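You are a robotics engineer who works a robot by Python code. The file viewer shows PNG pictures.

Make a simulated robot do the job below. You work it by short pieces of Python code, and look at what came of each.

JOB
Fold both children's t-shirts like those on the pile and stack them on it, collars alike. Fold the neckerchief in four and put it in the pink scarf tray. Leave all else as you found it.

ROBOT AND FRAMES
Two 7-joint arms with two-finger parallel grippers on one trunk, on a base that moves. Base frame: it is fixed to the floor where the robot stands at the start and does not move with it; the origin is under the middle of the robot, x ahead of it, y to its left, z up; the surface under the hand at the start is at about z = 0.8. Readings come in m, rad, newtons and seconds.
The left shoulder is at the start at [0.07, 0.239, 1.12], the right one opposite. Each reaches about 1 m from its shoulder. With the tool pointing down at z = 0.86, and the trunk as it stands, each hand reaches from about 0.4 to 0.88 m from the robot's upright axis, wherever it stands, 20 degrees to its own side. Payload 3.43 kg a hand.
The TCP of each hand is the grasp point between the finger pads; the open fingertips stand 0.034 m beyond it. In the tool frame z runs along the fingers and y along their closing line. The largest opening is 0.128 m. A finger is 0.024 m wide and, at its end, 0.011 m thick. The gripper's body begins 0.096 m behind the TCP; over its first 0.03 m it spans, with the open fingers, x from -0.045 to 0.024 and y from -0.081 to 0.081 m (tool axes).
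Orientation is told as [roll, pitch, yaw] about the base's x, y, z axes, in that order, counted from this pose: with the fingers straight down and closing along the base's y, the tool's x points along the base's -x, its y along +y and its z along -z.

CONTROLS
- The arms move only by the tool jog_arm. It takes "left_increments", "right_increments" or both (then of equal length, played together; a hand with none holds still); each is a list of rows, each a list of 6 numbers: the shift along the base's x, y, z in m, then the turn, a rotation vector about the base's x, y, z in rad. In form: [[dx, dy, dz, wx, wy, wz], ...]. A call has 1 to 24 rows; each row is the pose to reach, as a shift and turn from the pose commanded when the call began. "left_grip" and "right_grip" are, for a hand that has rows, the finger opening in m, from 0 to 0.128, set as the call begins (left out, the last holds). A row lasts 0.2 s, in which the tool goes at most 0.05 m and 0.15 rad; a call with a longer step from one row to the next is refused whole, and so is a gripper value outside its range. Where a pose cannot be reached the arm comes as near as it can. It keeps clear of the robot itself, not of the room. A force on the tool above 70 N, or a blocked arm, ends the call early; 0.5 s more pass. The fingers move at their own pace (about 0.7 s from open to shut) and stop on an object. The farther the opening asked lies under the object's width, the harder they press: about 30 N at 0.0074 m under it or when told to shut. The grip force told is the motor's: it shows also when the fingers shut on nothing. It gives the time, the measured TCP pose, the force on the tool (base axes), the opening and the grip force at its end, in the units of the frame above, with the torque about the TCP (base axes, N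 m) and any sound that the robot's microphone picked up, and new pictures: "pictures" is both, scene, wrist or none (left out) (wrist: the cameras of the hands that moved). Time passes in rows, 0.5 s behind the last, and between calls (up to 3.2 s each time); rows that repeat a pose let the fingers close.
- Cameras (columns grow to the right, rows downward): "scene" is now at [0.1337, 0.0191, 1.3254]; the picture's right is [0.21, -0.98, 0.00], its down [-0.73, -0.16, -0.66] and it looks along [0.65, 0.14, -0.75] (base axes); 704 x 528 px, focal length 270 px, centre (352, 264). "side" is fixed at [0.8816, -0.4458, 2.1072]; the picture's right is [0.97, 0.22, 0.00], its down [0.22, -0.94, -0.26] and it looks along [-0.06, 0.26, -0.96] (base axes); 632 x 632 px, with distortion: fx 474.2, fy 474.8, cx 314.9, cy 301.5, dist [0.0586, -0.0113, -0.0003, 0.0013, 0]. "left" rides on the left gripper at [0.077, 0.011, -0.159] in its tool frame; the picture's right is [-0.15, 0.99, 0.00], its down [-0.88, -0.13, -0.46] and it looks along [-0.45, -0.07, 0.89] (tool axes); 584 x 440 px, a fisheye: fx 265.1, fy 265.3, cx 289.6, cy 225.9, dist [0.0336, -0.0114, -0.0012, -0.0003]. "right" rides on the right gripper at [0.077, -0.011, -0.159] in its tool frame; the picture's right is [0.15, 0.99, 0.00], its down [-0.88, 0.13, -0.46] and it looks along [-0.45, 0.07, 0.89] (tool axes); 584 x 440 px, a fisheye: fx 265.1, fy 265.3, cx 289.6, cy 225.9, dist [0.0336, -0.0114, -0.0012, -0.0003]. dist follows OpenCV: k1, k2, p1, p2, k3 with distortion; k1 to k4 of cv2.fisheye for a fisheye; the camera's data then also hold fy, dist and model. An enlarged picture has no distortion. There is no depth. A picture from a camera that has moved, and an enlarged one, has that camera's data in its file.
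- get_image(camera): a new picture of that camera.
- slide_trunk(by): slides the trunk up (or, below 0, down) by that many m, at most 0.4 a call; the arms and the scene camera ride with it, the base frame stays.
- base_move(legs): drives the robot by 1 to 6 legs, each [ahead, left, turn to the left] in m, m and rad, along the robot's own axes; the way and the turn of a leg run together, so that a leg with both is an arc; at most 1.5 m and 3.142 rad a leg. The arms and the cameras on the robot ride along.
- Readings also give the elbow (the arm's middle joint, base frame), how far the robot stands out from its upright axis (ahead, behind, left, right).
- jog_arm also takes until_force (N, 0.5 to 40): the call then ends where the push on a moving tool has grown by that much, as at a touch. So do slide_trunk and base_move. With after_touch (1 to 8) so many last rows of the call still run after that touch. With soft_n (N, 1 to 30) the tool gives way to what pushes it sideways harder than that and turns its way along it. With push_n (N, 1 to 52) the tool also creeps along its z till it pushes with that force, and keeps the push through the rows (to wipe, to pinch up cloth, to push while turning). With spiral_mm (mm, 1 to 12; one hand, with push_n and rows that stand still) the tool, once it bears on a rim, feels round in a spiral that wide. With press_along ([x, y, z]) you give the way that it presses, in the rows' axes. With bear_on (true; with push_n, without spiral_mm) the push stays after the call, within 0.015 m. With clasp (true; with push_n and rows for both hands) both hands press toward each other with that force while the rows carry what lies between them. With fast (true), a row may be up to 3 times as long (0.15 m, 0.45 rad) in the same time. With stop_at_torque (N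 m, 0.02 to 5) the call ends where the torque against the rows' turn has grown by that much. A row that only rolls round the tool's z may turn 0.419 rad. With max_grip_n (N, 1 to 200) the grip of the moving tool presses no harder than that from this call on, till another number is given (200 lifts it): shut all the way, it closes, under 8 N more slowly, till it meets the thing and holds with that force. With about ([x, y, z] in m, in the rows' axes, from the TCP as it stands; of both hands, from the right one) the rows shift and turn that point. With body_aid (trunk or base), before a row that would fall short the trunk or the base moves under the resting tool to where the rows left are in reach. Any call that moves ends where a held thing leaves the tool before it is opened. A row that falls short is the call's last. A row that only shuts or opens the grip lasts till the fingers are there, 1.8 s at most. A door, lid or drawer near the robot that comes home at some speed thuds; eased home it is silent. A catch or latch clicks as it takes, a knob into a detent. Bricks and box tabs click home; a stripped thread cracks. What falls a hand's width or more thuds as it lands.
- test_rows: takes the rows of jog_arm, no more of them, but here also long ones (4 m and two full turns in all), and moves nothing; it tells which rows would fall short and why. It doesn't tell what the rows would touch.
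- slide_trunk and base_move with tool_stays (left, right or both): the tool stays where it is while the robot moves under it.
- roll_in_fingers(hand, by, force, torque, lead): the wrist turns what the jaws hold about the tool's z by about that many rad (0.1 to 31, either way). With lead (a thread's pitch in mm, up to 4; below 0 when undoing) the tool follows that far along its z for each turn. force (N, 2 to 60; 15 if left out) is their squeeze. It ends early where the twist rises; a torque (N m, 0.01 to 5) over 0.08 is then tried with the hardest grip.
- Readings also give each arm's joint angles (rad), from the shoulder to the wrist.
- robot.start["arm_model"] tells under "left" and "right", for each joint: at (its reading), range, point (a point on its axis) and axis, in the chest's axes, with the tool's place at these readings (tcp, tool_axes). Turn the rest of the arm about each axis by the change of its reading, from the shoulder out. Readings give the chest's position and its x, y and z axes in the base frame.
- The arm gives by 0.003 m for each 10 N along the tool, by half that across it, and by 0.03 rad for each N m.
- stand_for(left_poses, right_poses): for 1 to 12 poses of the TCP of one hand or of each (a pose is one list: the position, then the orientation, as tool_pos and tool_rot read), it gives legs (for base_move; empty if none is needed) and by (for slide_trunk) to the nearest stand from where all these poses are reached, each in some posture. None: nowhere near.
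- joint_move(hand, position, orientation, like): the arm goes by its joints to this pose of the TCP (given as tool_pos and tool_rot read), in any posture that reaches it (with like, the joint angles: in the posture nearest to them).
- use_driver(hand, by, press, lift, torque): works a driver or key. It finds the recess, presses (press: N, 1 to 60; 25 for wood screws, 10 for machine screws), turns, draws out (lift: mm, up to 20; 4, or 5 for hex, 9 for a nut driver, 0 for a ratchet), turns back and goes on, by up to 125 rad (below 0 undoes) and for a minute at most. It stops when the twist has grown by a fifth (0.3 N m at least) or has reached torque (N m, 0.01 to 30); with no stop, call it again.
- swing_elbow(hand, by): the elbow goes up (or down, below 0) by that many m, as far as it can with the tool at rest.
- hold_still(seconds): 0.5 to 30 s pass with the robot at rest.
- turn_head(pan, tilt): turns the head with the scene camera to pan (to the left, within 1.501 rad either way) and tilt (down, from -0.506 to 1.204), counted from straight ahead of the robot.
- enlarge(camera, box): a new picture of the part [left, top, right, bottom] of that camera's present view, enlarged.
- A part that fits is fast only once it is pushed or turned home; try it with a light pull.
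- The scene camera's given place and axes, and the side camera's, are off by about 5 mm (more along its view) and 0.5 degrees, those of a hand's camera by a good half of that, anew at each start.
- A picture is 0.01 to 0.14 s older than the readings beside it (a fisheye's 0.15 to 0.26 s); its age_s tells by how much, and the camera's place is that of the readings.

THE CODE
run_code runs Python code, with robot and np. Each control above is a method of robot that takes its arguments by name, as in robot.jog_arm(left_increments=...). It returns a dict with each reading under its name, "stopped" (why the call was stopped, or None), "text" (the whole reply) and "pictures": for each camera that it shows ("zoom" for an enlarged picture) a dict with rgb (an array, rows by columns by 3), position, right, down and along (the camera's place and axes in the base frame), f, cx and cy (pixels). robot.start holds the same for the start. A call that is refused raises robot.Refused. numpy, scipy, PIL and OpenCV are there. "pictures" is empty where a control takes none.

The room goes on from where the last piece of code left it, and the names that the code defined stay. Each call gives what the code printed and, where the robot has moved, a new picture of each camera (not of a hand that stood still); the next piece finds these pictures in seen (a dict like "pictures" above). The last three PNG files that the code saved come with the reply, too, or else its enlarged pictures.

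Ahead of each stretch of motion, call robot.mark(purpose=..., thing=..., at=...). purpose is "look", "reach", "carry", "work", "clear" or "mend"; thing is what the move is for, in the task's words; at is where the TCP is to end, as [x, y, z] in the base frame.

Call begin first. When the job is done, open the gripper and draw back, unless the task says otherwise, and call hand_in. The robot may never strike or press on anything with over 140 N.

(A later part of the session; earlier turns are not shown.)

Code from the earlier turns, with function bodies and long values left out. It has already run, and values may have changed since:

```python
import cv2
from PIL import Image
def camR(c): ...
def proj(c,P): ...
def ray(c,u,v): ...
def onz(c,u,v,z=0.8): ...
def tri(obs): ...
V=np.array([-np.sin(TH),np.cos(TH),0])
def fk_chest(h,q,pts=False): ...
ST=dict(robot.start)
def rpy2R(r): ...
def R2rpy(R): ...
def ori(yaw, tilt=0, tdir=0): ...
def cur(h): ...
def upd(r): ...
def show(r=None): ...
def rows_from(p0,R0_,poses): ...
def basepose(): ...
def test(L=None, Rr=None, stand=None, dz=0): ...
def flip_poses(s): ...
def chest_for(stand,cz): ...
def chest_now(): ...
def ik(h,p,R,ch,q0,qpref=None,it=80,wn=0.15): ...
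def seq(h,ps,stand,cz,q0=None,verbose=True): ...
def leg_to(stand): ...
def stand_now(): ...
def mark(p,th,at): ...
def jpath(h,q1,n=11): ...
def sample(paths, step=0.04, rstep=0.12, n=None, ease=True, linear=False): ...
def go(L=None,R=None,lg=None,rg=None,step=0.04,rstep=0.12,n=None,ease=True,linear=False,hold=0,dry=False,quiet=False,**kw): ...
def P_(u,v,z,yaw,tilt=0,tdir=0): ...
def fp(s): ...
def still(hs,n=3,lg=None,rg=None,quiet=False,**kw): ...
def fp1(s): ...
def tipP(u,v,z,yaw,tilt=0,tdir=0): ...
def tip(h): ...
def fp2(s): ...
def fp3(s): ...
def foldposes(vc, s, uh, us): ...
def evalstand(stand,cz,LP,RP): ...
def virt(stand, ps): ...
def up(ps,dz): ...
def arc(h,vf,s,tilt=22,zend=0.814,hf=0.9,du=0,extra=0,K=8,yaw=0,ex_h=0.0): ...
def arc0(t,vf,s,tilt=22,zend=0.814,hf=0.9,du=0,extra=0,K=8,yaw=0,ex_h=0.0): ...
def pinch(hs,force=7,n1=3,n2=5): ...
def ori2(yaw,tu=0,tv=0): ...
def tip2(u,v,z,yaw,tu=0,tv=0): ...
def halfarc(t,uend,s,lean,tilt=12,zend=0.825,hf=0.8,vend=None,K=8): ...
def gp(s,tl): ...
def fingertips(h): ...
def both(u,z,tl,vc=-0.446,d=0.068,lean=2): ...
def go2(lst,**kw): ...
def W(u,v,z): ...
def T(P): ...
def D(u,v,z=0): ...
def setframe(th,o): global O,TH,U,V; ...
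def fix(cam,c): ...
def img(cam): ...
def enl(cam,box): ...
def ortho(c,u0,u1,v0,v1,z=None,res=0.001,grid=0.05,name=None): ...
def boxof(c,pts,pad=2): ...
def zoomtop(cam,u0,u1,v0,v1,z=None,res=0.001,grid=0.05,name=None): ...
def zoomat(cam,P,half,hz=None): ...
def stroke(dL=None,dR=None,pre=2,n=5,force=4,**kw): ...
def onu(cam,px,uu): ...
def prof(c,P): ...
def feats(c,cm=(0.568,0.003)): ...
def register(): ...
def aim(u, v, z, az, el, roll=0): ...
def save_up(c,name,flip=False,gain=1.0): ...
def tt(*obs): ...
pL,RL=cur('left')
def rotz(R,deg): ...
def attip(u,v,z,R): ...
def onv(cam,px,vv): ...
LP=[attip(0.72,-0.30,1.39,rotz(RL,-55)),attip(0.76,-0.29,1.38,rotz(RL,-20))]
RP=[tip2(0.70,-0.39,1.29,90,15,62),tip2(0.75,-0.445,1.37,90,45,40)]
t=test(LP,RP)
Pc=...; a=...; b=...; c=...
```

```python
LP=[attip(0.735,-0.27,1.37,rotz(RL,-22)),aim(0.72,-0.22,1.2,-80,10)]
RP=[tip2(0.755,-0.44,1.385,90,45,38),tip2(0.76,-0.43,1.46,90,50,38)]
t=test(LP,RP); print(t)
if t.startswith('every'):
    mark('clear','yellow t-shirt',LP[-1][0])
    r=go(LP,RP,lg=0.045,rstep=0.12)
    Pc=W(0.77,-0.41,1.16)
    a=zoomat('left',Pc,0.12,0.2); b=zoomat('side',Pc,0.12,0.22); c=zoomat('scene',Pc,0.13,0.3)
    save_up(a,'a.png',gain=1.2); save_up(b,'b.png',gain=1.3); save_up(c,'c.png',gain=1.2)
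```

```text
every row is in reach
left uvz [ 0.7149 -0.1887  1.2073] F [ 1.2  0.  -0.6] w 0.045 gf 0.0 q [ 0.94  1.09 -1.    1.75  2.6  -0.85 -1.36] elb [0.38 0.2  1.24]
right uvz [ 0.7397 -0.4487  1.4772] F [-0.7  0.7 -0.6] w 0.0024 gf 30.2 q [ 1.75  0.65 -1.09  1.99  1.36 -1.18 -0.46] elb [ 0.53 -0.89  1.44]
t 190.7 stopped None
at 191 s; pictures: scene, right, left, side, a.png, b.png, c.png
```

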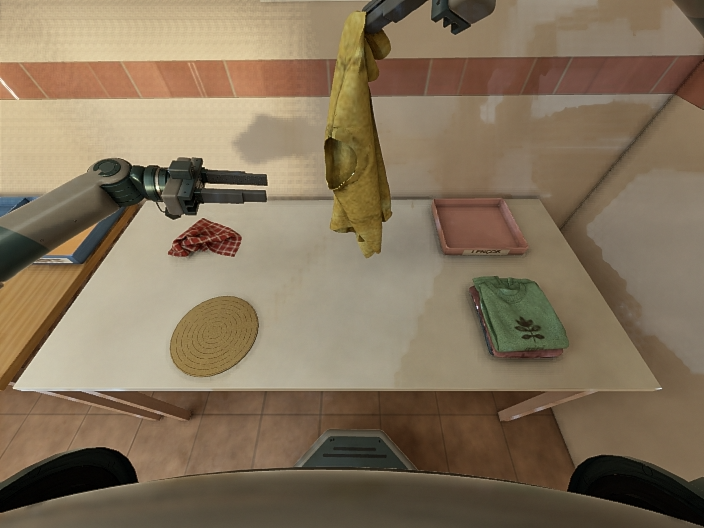

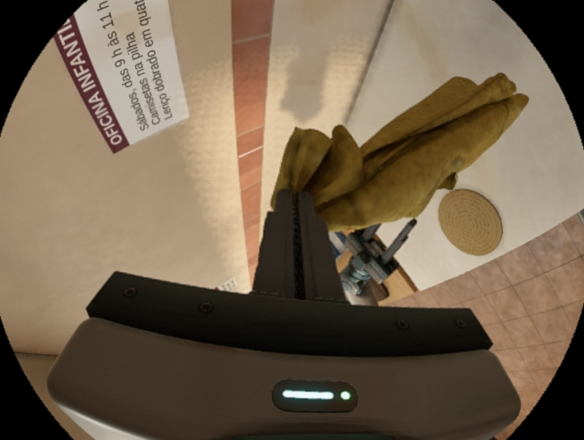

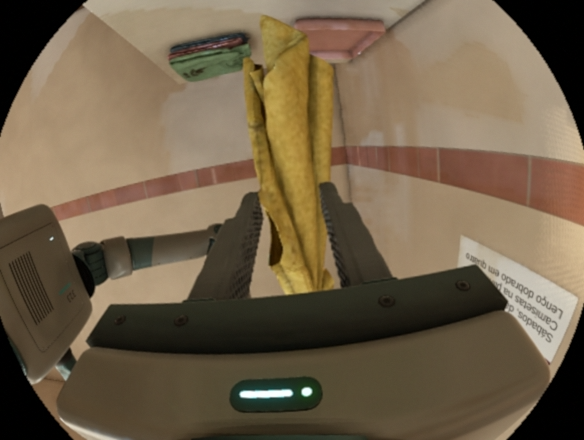

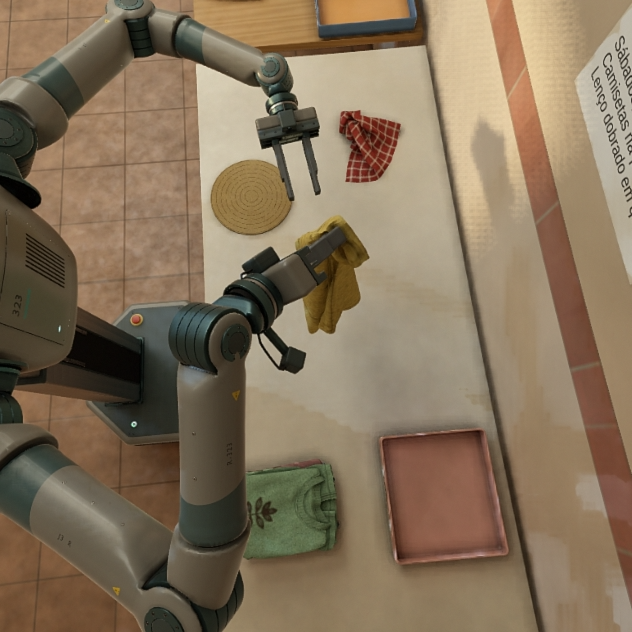

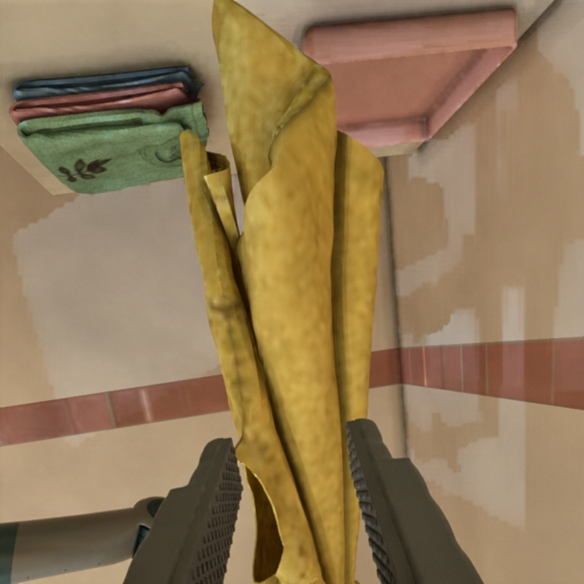

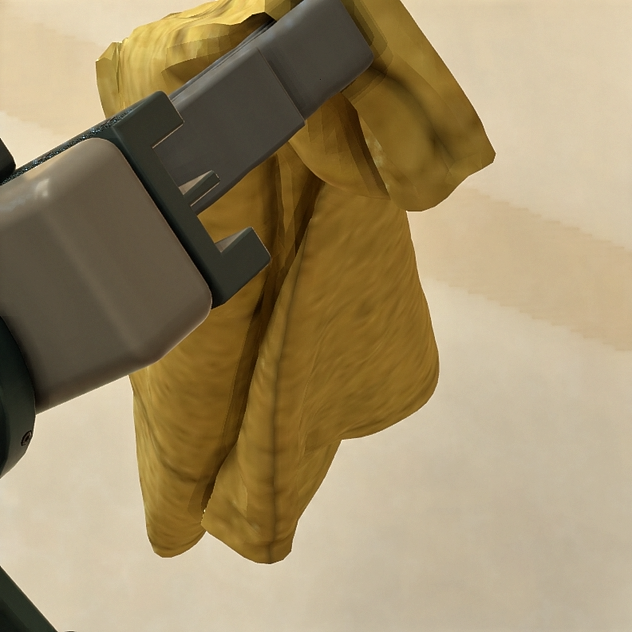

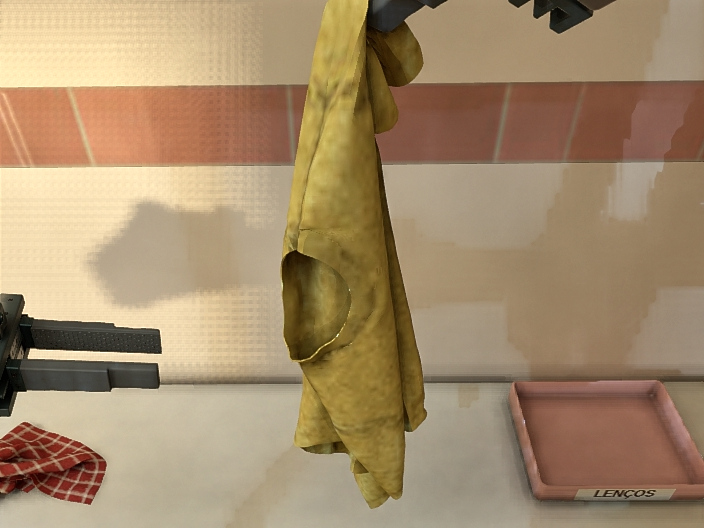

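```python
print('collar tip low',tt((a,240,450),(c,293,360)))
print('S2',tt((a,186,130),(c,392,498)))
print('shoulder',tt((a,228,308),(c,345,452)))
Pc=W(0.71,-0.42,1.08)
a=zoomat('left',Pc,0.07,0.12); c=zoomat('scene',Pc,0.08,0.12); d_=zoomat('right',Pc,0.09,0.12)
save_up(a,'a.png',gain=1.1); save_up(c,'c.png',gain=1.3); save_up(d_,'b.png',gain=1.8)
```

```text
collar tip low (array([ 0.7016, -0.3546,  1.2185]), array([0.002, 0.002]))
S2 (array([ 0.7089, -0.4651,  0.9936]), array([0.0036, 0.0036]))
shoulder (array([ 0.7012, -0.4058,  1.1138]), array([0.0162, 0.0162]))
at 195 s; pictures: a.png, c.png, b.png
```

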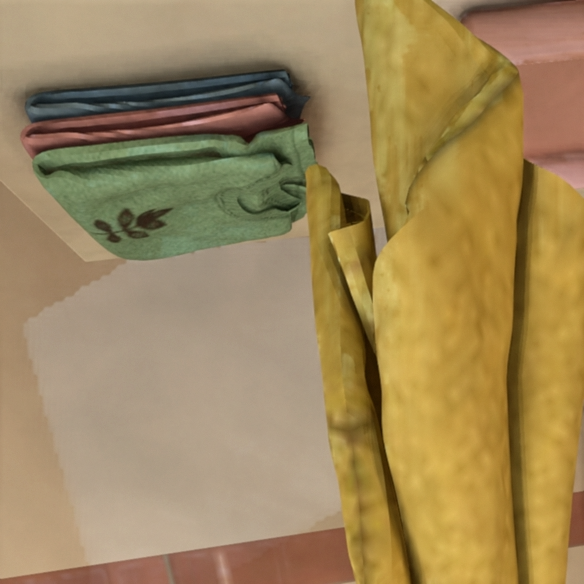

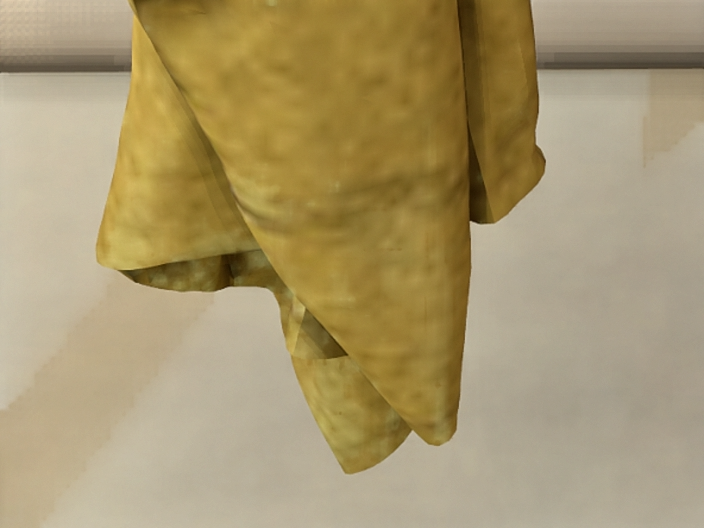

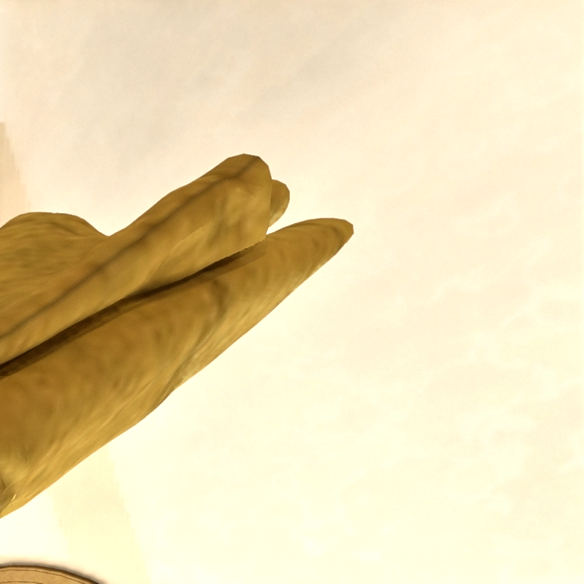

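```python
print('shoulder',tt((a,348,428),(c,243,213)))
print('S2',tt((a,316,165),(c,436,446)))
print('S1',tt((a,331,233),(c,291,352)))
print('body corner',tt((a,515,70),(c,100,262)), 'hem tip',tt((a,362,0),(c,348,473)))
for px in[(243,213),(275,270),(310,312),(350,355),(390,400)]:
    P=onu(c,px,0.705); print(px,P,proj(a,W(*P)).round(0))
for px in[(330,400),(375,400),(320,340),(366,350),(378,340),(314,290),(350,290),(374,290)]: print(px,onv(a,px,-0.42))
```

```text
shoulder (array([ 0.7114, -0.3845,  1.1243]), array([0.0025, 0.0025]))
S2 (array([ 0.7206, -0.4559,  0.9941]), array([0.0022, 0.0022]))
S1 (array([ 0.7211, -0.4   ,  1.043 ]), array([0.0002, 0.0002]))
body corner (array([ 0.7897, -0.3252,  1.0216]), array([0.0011, 0.0011])) hem tip (array([ 0.75  , -0.4245,  0.944 ]), array([0.0042, 0.0042]))
(243, 213) [ 0.705  -0.3846  1.1269] [331. 432.]
(275, 270) [ 0.705  -0.3947  1.1011] [320. 376.]
(310, 312) [ 0.705  -0.4065  1.081 ] [313. 334.]
(350, 355) [ 0.705  -0.4207  1.0594] [305. 291.]
(390, 400) [ 0.705  -0.4357  1.0354] [296. 245.]
(330, 400) [ 0.708  -0.42    1.1089]
(375, 400) [ 0.7304 -0.42    1.1118]
(320, 340) [ 0.7082 -0.42    1.0815]
(366, 350) [ 0.7298 -0.42    1.0886]
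(378, 340) [ 0.7365 -0.42    1.0848]
(314, 290) [ 0.7095 -0.42    1.0597]
(350, 290) [ 0.7267 -0.42    1.0615]
(374, 290) [ 0.7383 -0.42    1.0628]
at 195 s; pictures: none, as the robot has not moved
```

```python
LP=[aim(0.708,-0.335,1.112,-92,0)]
mark('reach','yellow t-shirt',LP[-1][0])
r=go(LP,None,lg=0.036,step=0.03)
Pc=W(0.715,-0.39,1.10)
a=zoomat('left',Pc,0.06,0.09); c=zoomat('scene',Pc,0.08,0.10)
def draw(c,pts,name,gain=1.2):
    im=np.clip(c['rgb'].astype(float)*gain,0,255).astype(np.uint8).copy()
    for p in pts:
        x,y=proj(c,p); cv2.circle(im,(int(x),int(y)),3,(255,0,0),-1)
    Image.fromarray(im).save(name)
pts=[W(u,-0.395,z) for u in(0.69,0.726,0.737) for z in(1.10,1.124)]
draw(a,pts,'a.png'); draw(c,pts,'c.png')
```

```text
left uvz [ 0.7086 -0.3007  1.1106] F [-0.4  0.  -0.8] w 0.0355 gf 0.0 q [ 0.7   0.72 -0.83  1.56  2.49 -1.03 -1.51] elb [0.42 0.1  1.12]
right uvz [ 0.7393 -0.4487  1.4763] F [-0.2  0.  -0.4] w 0.0024 gf 29.9 q [ 1.75  0.65 -1.09  1.99  1.36 -1.18 -0.46] elb [ 0.53 -0.88  1.44]
t 196.6 stopped None
at 197 s; pictures: scene, left, side, a.png, c.png
```

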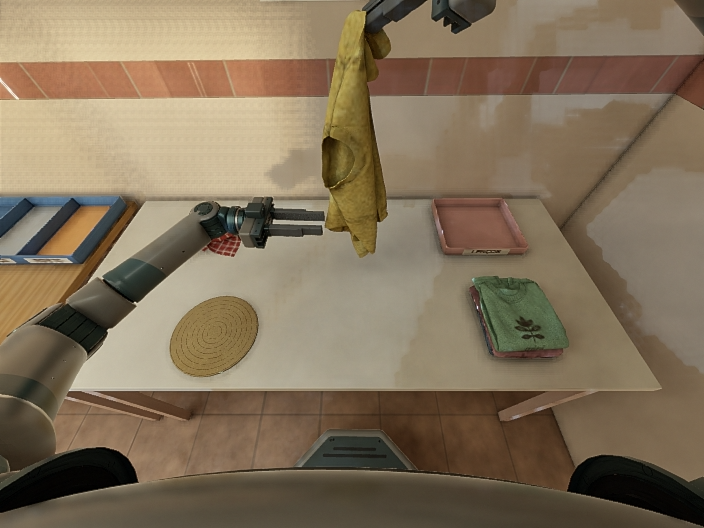

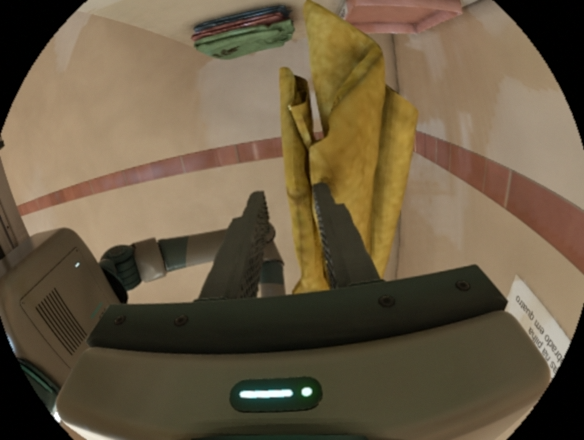

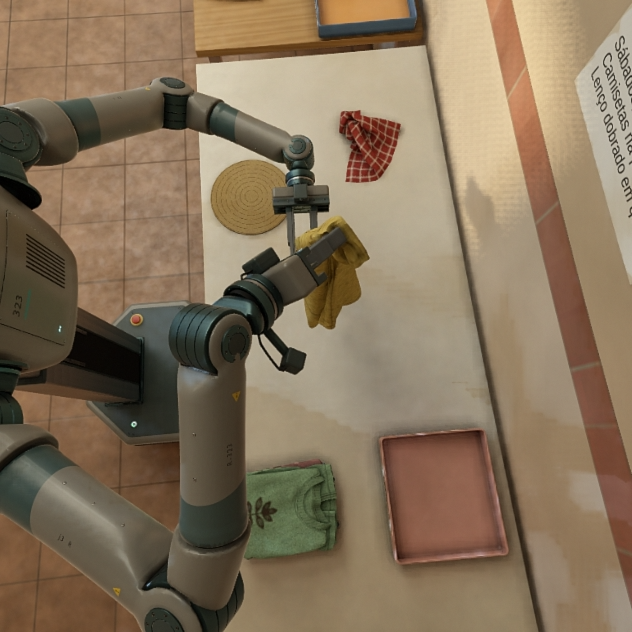

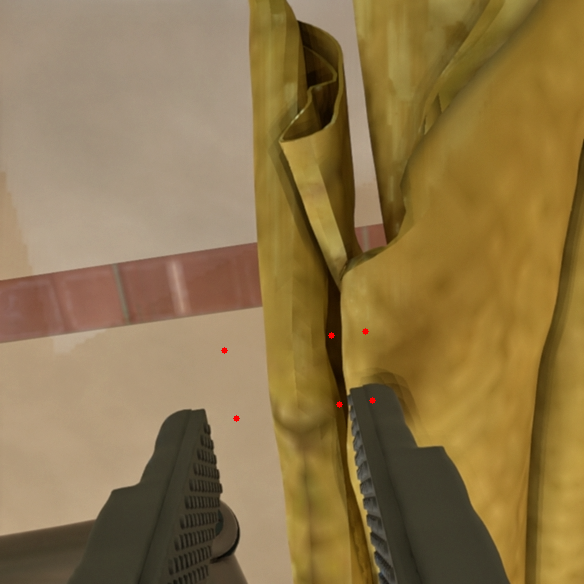

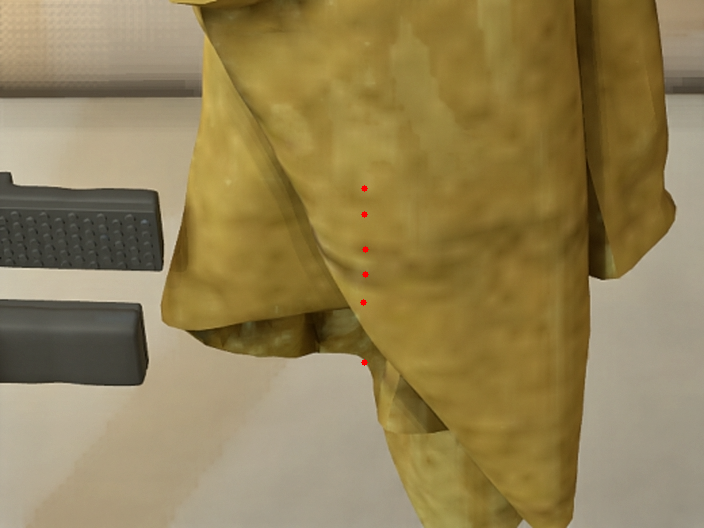

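```python
LP=[aim(0.7035,-0.37,1.112,-92,0),aim(0.7035,-0.427,1.113,-92,0)]
mark('reach','yellow t-shirt',LP[-1][0])
r=go(LP,None,step=0.018)
a=enl('left',[200,70,400,290]); c=zoomat('scene',Pc,0.09,0.12)
save_up(a,'a.png',gain=1.1); save_up(c,'c.png',gain=1.3)
```

```text
left uvz [ 0.7046 -0.3906  1.115 ] F [ 0.4  1.  -0.1] w 0.0355 gf 0.0 q [ 0.74  0.61 -0.91  1.62  2.39 -0.86 -1.43] elb [0.44 0.05 1.1 ]
right uvz [ 0.7394 -0.4503  1.4762] F [-0.1  0.1 -1.1] w 0.0024 gf 29.7 q [ 1.75  0.65 -1.09  1.99  1.36 -1.18 -0.46] elb [ 0.53 -0.88  1.44]
t 199.4 stopped None
at 200 s; pictures: scene, left, side, a.png, c.png
```

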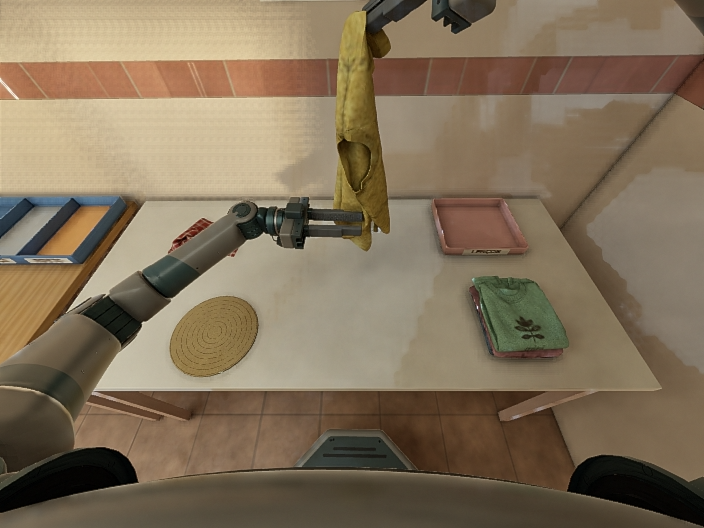

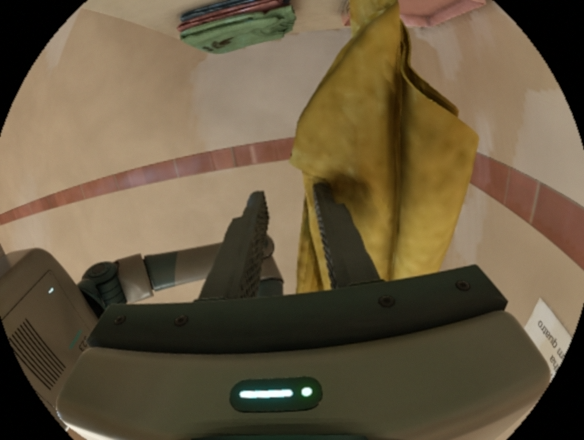

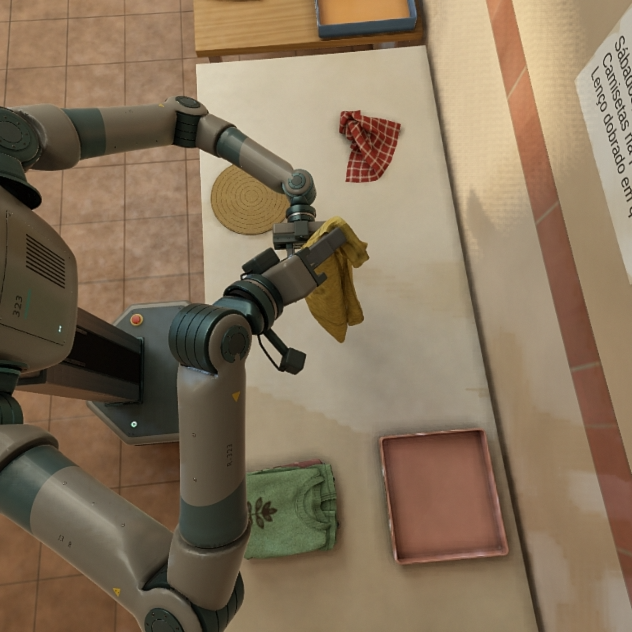

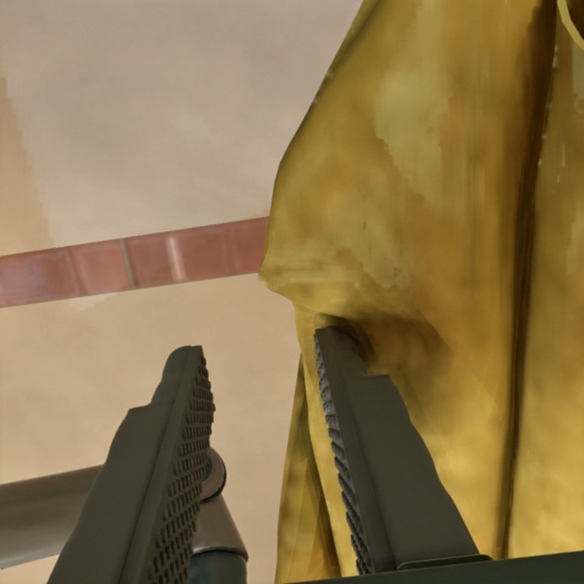

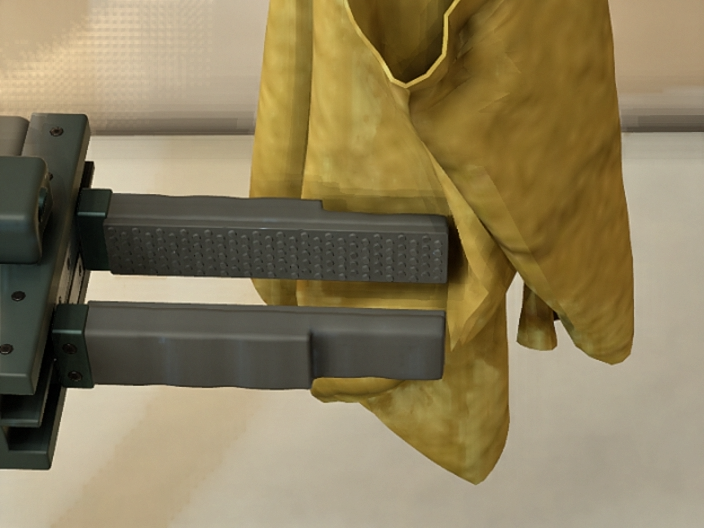

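```python
LP=[aim(0.698,-0.37,1.10,-92,0),aim(0.70,-0.355,1.05,-92,0),aim(0.70,-0.37,1.01,-90,0)]
mark('mend','yellow t-shirt',LP[-1][0])
r=go(LP,None,step=0.018,lg=0.032)
Pc=W(0.715,-0.44,1.03)
a=zoomat('left',Pc,0.06,0.08); c=zoomat('scene',Pc,0.08,0.10)
save_up(a,'a.png',gain=1.1); save_up(c,'c.png',gain=1.3)
```

```text
left uvz [ 0.7005 -0.3373  1.0069] F [-0.7 -0.4  0.4] w 0.0317 gf 0.1 q [ 0.58  0.6  -0.84  1.42  2.45 -1.02 -1.69] elb [0.4  0.05 1.06]
right uvz [ 0.7391 -0.4502  1.4759] F [ 0.3 -0.4 -1.3] w 0.0024 gf 29.9 q [ 1.75  0.65 -1.09  1.99  1.36 -1.18 -0.46] elb [ 0.53 -0.88  1.44]
t 202.1 stopped None
at 202 s; pictures: scene, left, side, a.png, c.png
```

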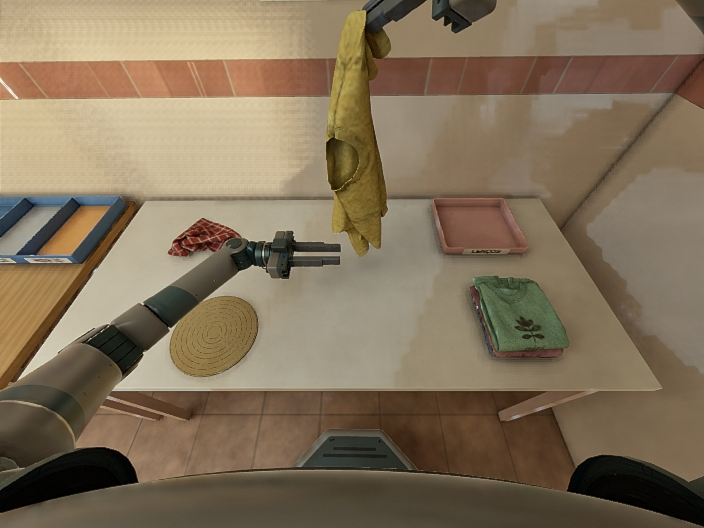

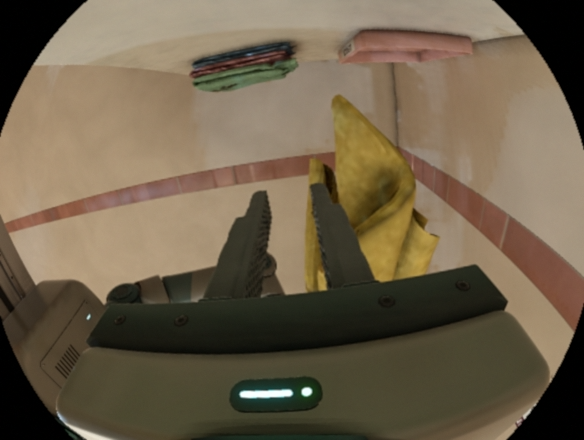

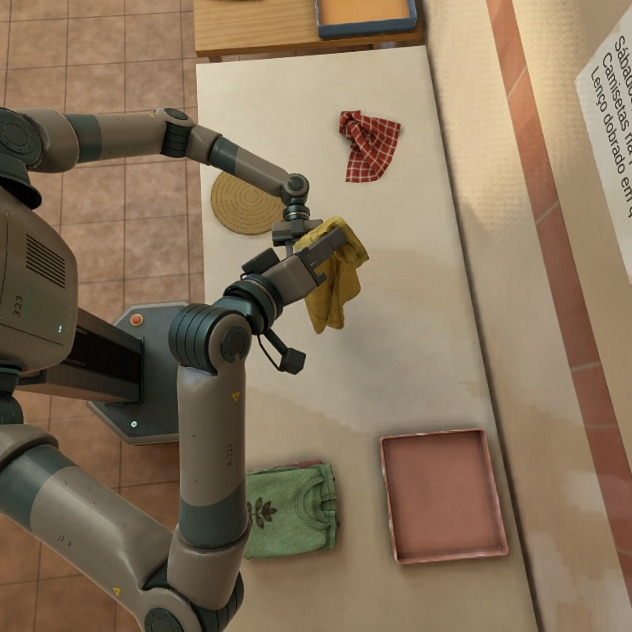

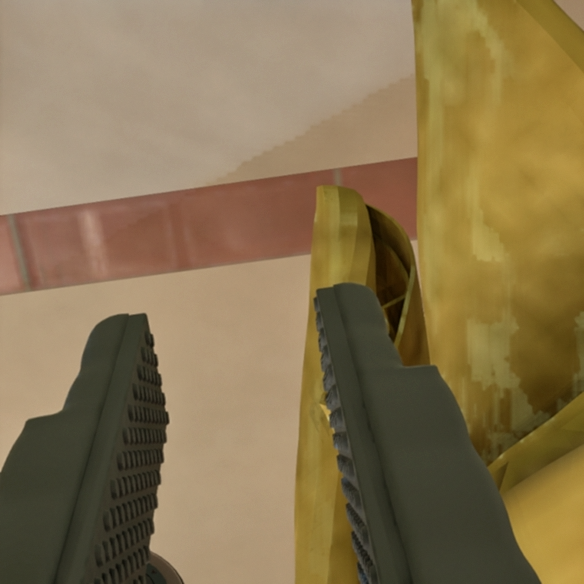

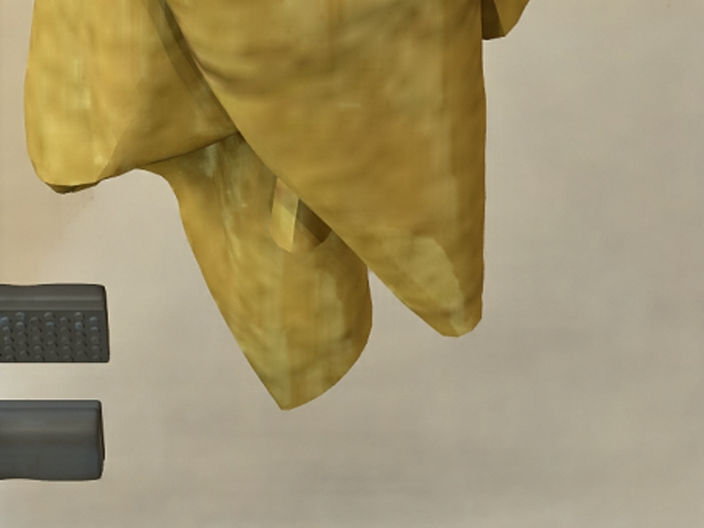

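```python
print('S2',tt((a,335,186),(c,458,336)))
print('hem tip',tt((seen['left'],337,95),(c,285,409)))
time0=ST['time']
a=zoomat('left',Pc,0.06,0.08); c=zoomat('scene',Pc,0.08,0.10)
save_up(a,'a.png',gain=1.1); save_up(c,'c.png',gain=1.3)
```

```text
S2 (array([ 0.7284, -0.4724,  0.9976]), array([0.0026, 0.0026]))
hem tip (array([ 0.7529, -0.4238,  0.9304]), array([0.0012, 0.0012]))
at 202 s; pictures: a.png, c.png
```

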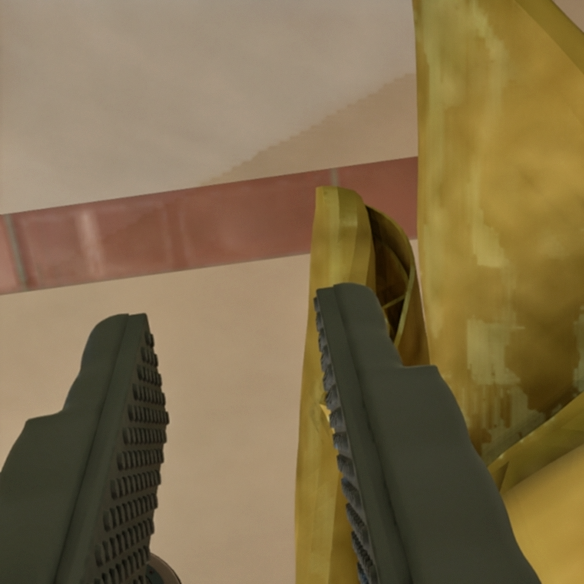

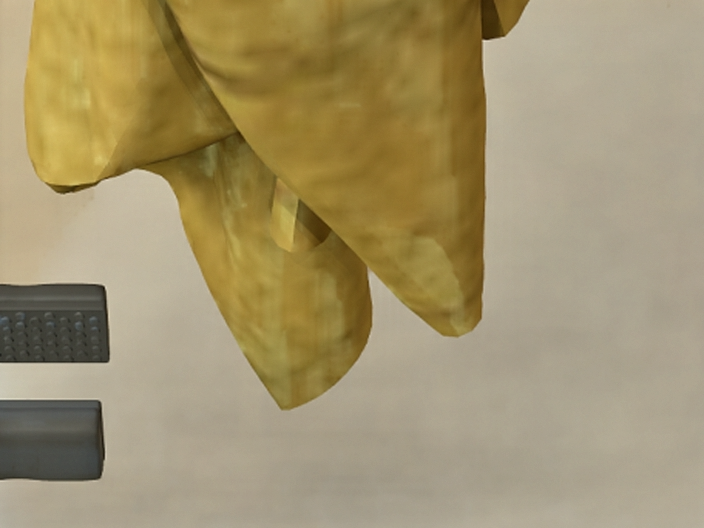

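```python
LP=[aim(0.719,-0.42,1.012,-82,0),aim(0.7225,-0.455,1.013,-82,0),aim(0.7225,-0.481,1.014,-82,0)]
mark('reach','yellow t-shirt',LP[-1][0])
r=go(LP,None,step=0.016,lg=0.034)
a=enl('left',[200,90,400,290]); c=zoomat('scene',Pc,0.09,0.12)
save_up(a,'a.png',gain=1.1); save_up(c,'c.png',gain=1.3)
```

```text
left uvz [ 0.7195 -0.4493  1.013 ] F [ 0.   0.4 -0.6] w 0.0338 gf 0.1 q [ 0.6   0.46 -0.92  1.49  2.33 -0.69 -1.6 ] elb [ 0.42 -0.    1.05]
right uvz [ 0.7389 -0.4498  1.4752] F [ 0.1 -0.4 -0.7] w 0.0024 gf 30.5 q [ 1.75  0.65 -1.09  1.99  1.36 -1.18 -0.46] elb [ 0.53 -0.88  1.44]
t 204.6 stopped None
at 205 s; pictures: scene, left, side, a.png, c.png
```

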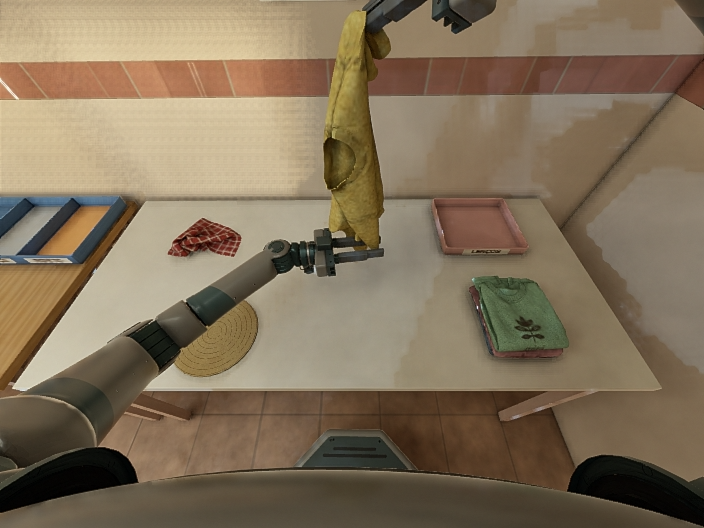

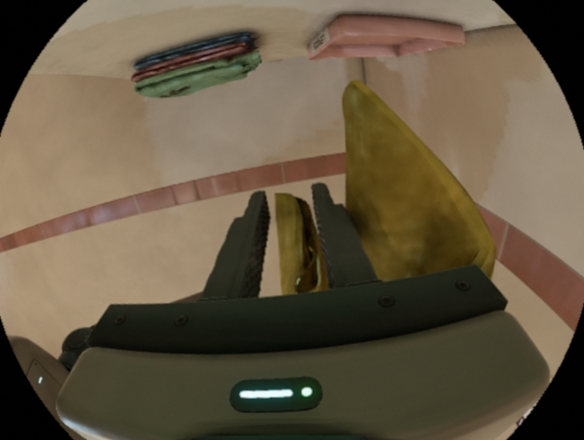

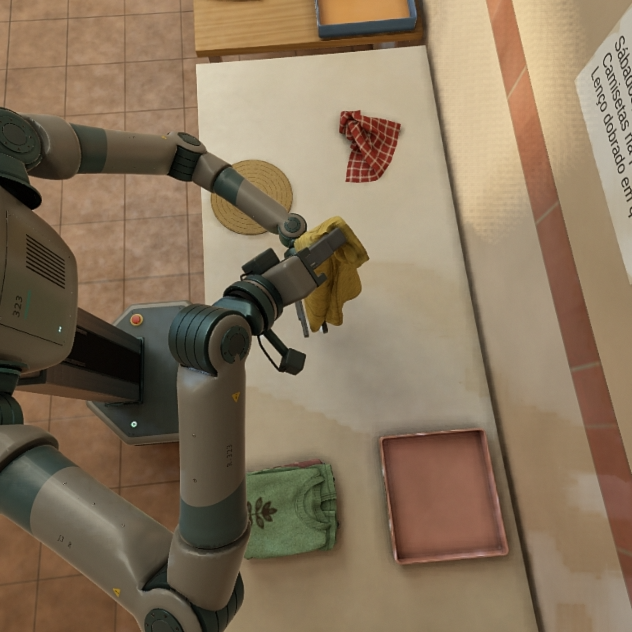

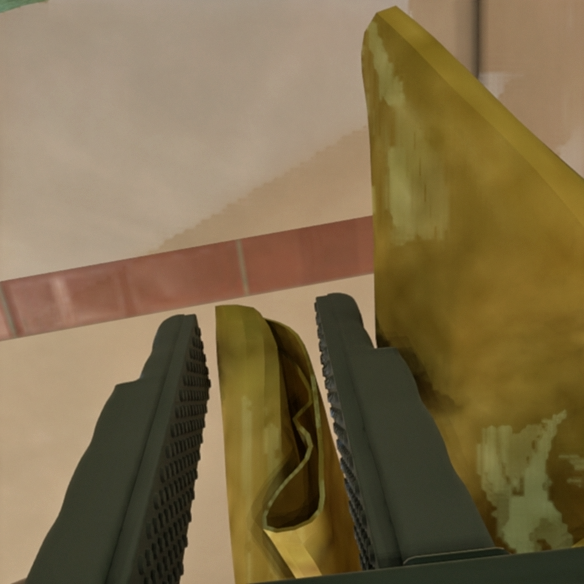

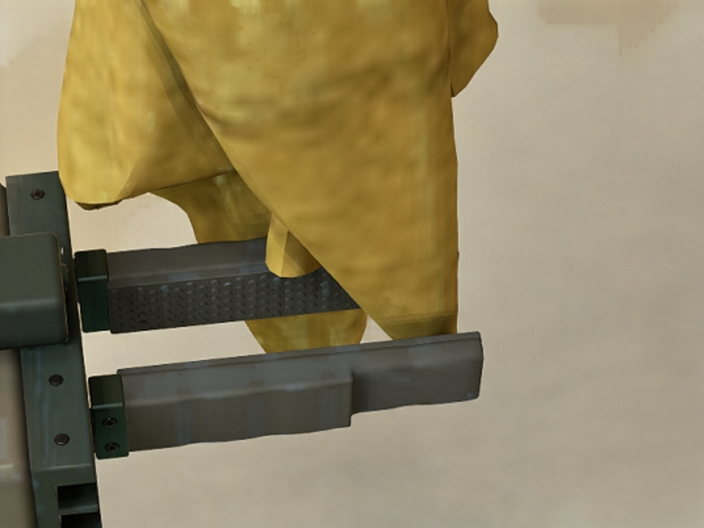

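```python
mark('reach','yellow t-shirt',aim(0.7215,-0.469,1.019,-82,0)[0])
r=go([aim(0.7215,-0.469,1.019,-82,0)],None,n=1,hold=7,lg=0.0,max_grip_n=28)
a=enl('left',[200,90,400,290]); c=zoomat('scene',Pc,0.09,0.12)
save_up(a,'a.png',gain=1.1); save_up(c,'c.png',gain=1.3)
```

```text
left uvz [ 0.7156 -0.4335  1.0189] F [ 0.   0.1 -0.4] w 0.004 gf 29.1 q [ 0.6   0.49 -0.92  1.52  2.33 -0.69 -1.59] elb [0.41 0.01 1.05]
right uvz [ 0.7391 -0.4496  1.4751] F [ 0.  -0.8 -0.6] w 0.0024 gf 30.5 q [ 1.75  0.65 -1.09  1.99  1.36 -1.18 -0.46] elb [ 0.53 -0.88  1.44]
t 206.5 stopped None
at 207 s; pictures: scene, left, side, a.png, c.png
```

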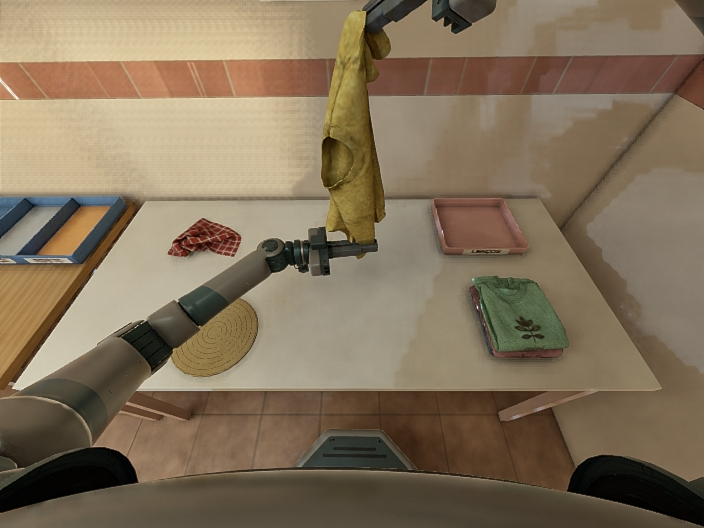

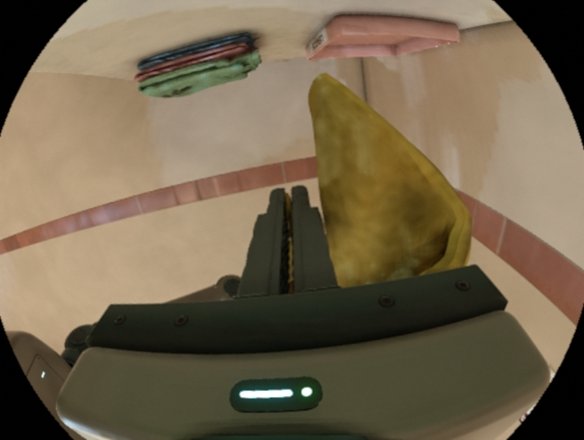

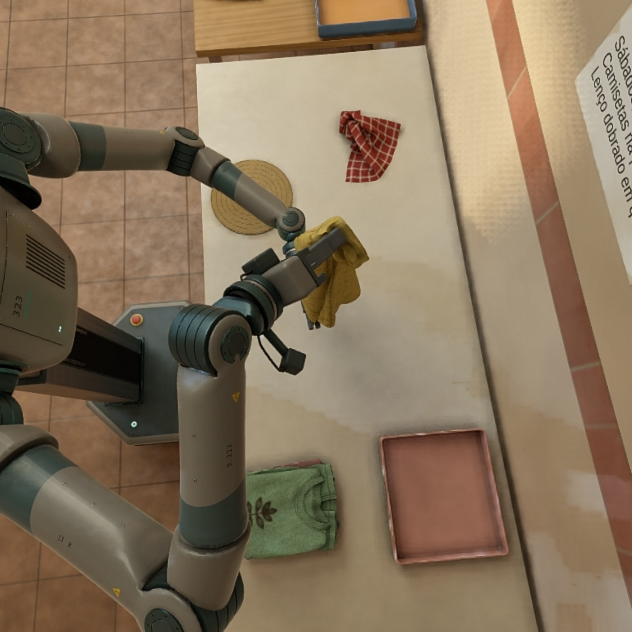

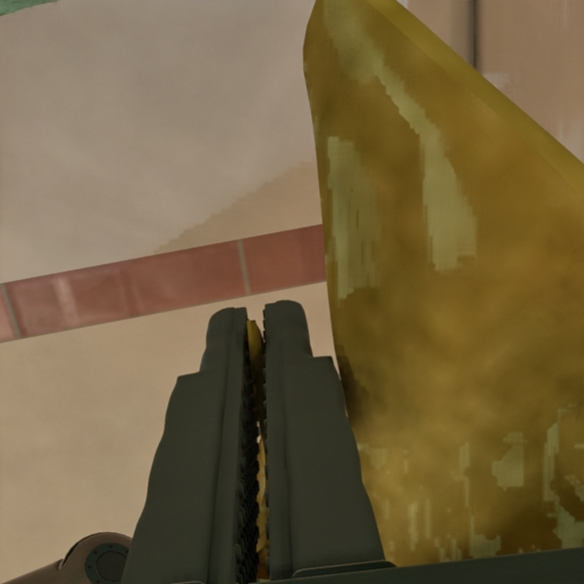

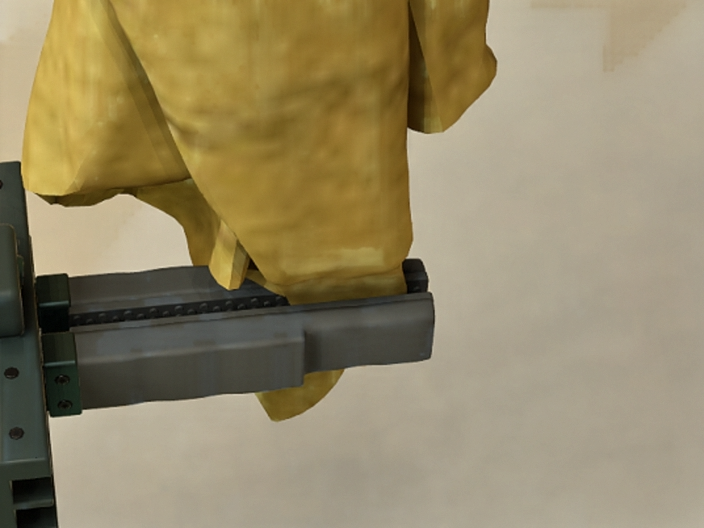

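```python
LP=[tip2(0.72,-0.36,1.04,-90,0,-78),tip2(0.73,-0.24,1.15,-90,8,-55),tip2(0.75,-0.19,1.29,-90,22,-32)]
RP=[tip2(0.76,-0.47,1.44,90,45,36),tip2(0.755,-0.58,1.39,90,35,32),tip2(0.75,-0.66,1.31,90,22,28)]
t=test(LP,RP); print(t, [round(np.linalg.norm((l[0]+0.034*l[1][:,2])-(r_[0]+0.034*r_[1][:,2])),3) for l,r_ in zip(LP,RP)])
if t.startswith('every'):
    mark('work','yellow t-shirt',LP[-1][0])
    r=go(LP,RP,rstep=0.1,step=0.033)
    Pc=W(0.76,-0.43,1.15)
    b=zoomat('side',Pc,0.28,0.22); c=zoomat('scene',Pc,0.28,0.25)
    save_up(b,'b.png',gain=1.2); save_up(c,'c.png',gain=1.2)
```

```text
every row is in reach [np.float64(0.417), np.float64(0.417), np.float64(0.47)]
left uvz [ 0.7419 -0.1706  1.3175] F [ 1.4 -1.5 -0.2] w 0.0037 gf 30.0 q [ 1.53  0.98 -1.1   1.86  1.76 -1.33 -0.78] elb [0.44 0.17 1.36]
right uvz [ 0.7391 -0.6746  1.3381] F [-1.   2.4 -0.2] w 0.0024 gf 30.3 q [ 1.6   1.   -1.12  1.84  1.76 -1.41 -0.78] elb [ 0.44 -0.99  1.38]
t 211.1 stopped None
at 211 s; pictures: scene, right, left, side, b.png, c.png
```

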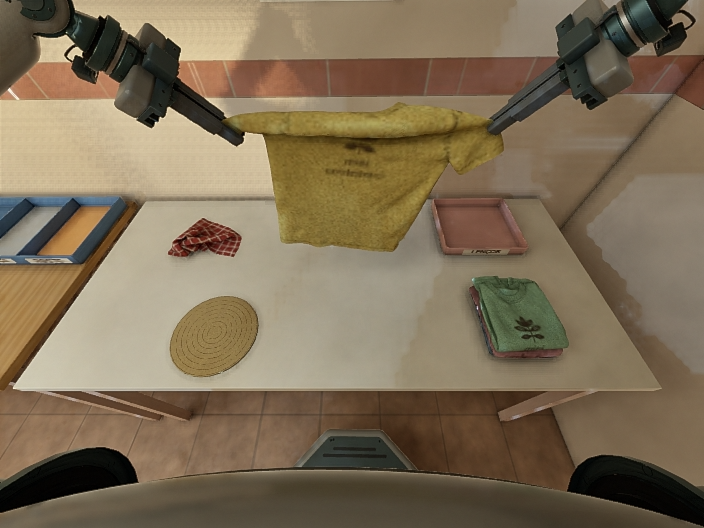

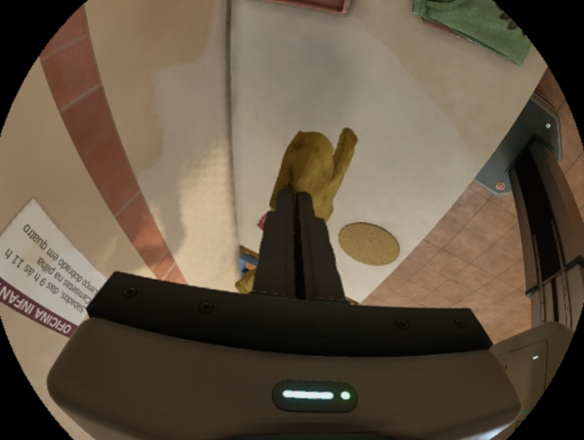

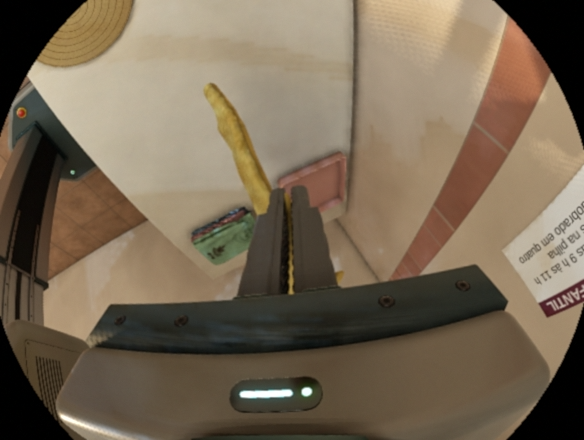

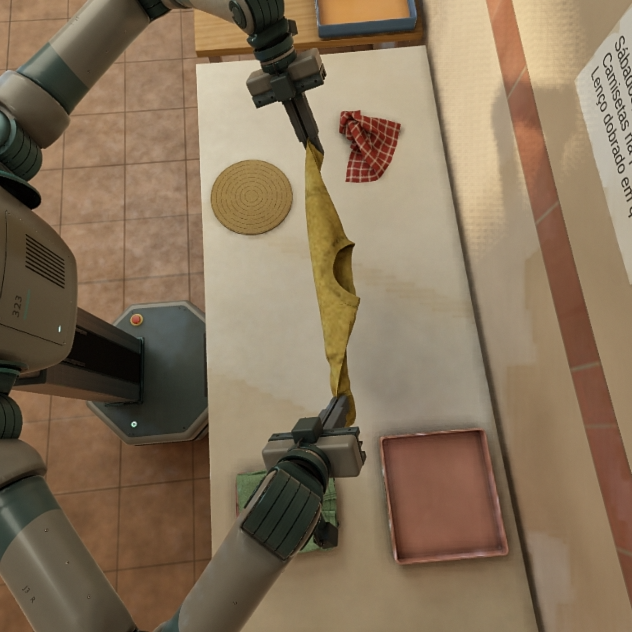

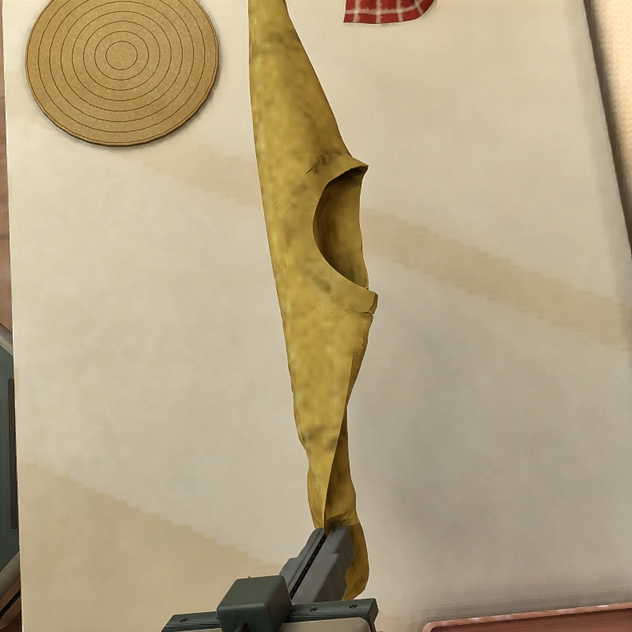

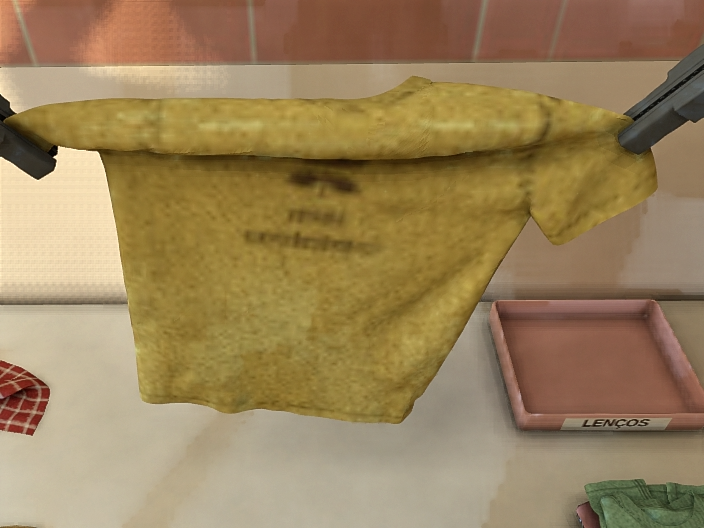

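```python
print('hemL',tt((c,141,401),(seen['left'],208,84)))
print('hemR',tt((c,404,422),(seen['right'],348,129)))
print(tip('left'),tip('right'))
print('armpitR',onu(c,(531,212),0.75),'left edge',onu(c,(103,152),0.75),'print',onu(c,(318,215),0.75))
```

```text
hemL (array([ 0.7455, -0.2066,  1.006 ]), array([0.0011, 0.0011]))
hemR (array([ 0.765 , -0.5234,  0.9494]), array([0.0049, 0.0049]))
[ 0.7527 -0.1887  1.2908] [ 0.7505 -0.6587  1.3102]
armpitR [ 0.75   -0.5992  1.249 ] left edge [ 0.75   -0.2364  1.3023] print [ 0.75   -0.4119  1.2459]
at 211 s; pictures: none, as the robot has not moved
```

```python
LP=[tip2(0.90,-0.197,1.20,-90,42,-25),tip2(1.05,-0.20,1.135,-90,55,-18)]
RP=[tip2(0.90,-0.661,1.255,90,42,22),tip2(1.05,-0.658,1.215,90,55,16)]
LP2=[tip2(1.025,-0.20,1.085,-90,53,-18),tip2(0.96,-0.20,1.025,-90,48,-18),tip2(0.82,-0.20,0.905,-90,38,-18),tip2(0.74,-0.20,0.845,-90,32,-18),tip2(0.68,-0.20,0.819,-90,28,-18)]
RP2=[tip2(1.025,-0.658,1.165,90,53,16),tip2(0.95,-0.658,1.10,90,48,16),tip2(0.78,-0.658,0.945,90,38,16),tip2(0.675,-0.658,0.855,90,32,16),tip2(0.60,-0.658,0.817,90,28,16)]
t=test(LP+LP2,RP+RP2); print(t)
if t.startswith('every'):
    mark('carry','yellow t-shirt',LP[-1][0])
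    r=go(LP,RP,step=0.03)
    c=zoomat('scene',W(1.03,-0.43,1.05),0.28,0.25)
```

```text
every row is in reach
left uvz [ 1.0215 -0.1911  1.1535] F [ 0.7 -0.2  0.4] w 0.0037 gf 29.7 q [ 1.29  0.61 -1.25  1.27  1.   -0.69 -0.98] elb [0.54 0.05 1.27]
right uvz [ 1.0226 -0.666   1.2372] F [-0.6  0.4 -0.3] w 0.0024 gf 29.7 q [ 1.42  0.66 -1.24  1.28  1.11 -0.8  -1.05] elb [ 0.53 -0.89  1.31]
t 215.2 stopped None
at 215 s; pictures: scene, right, left, side, 364_zoom.png
```

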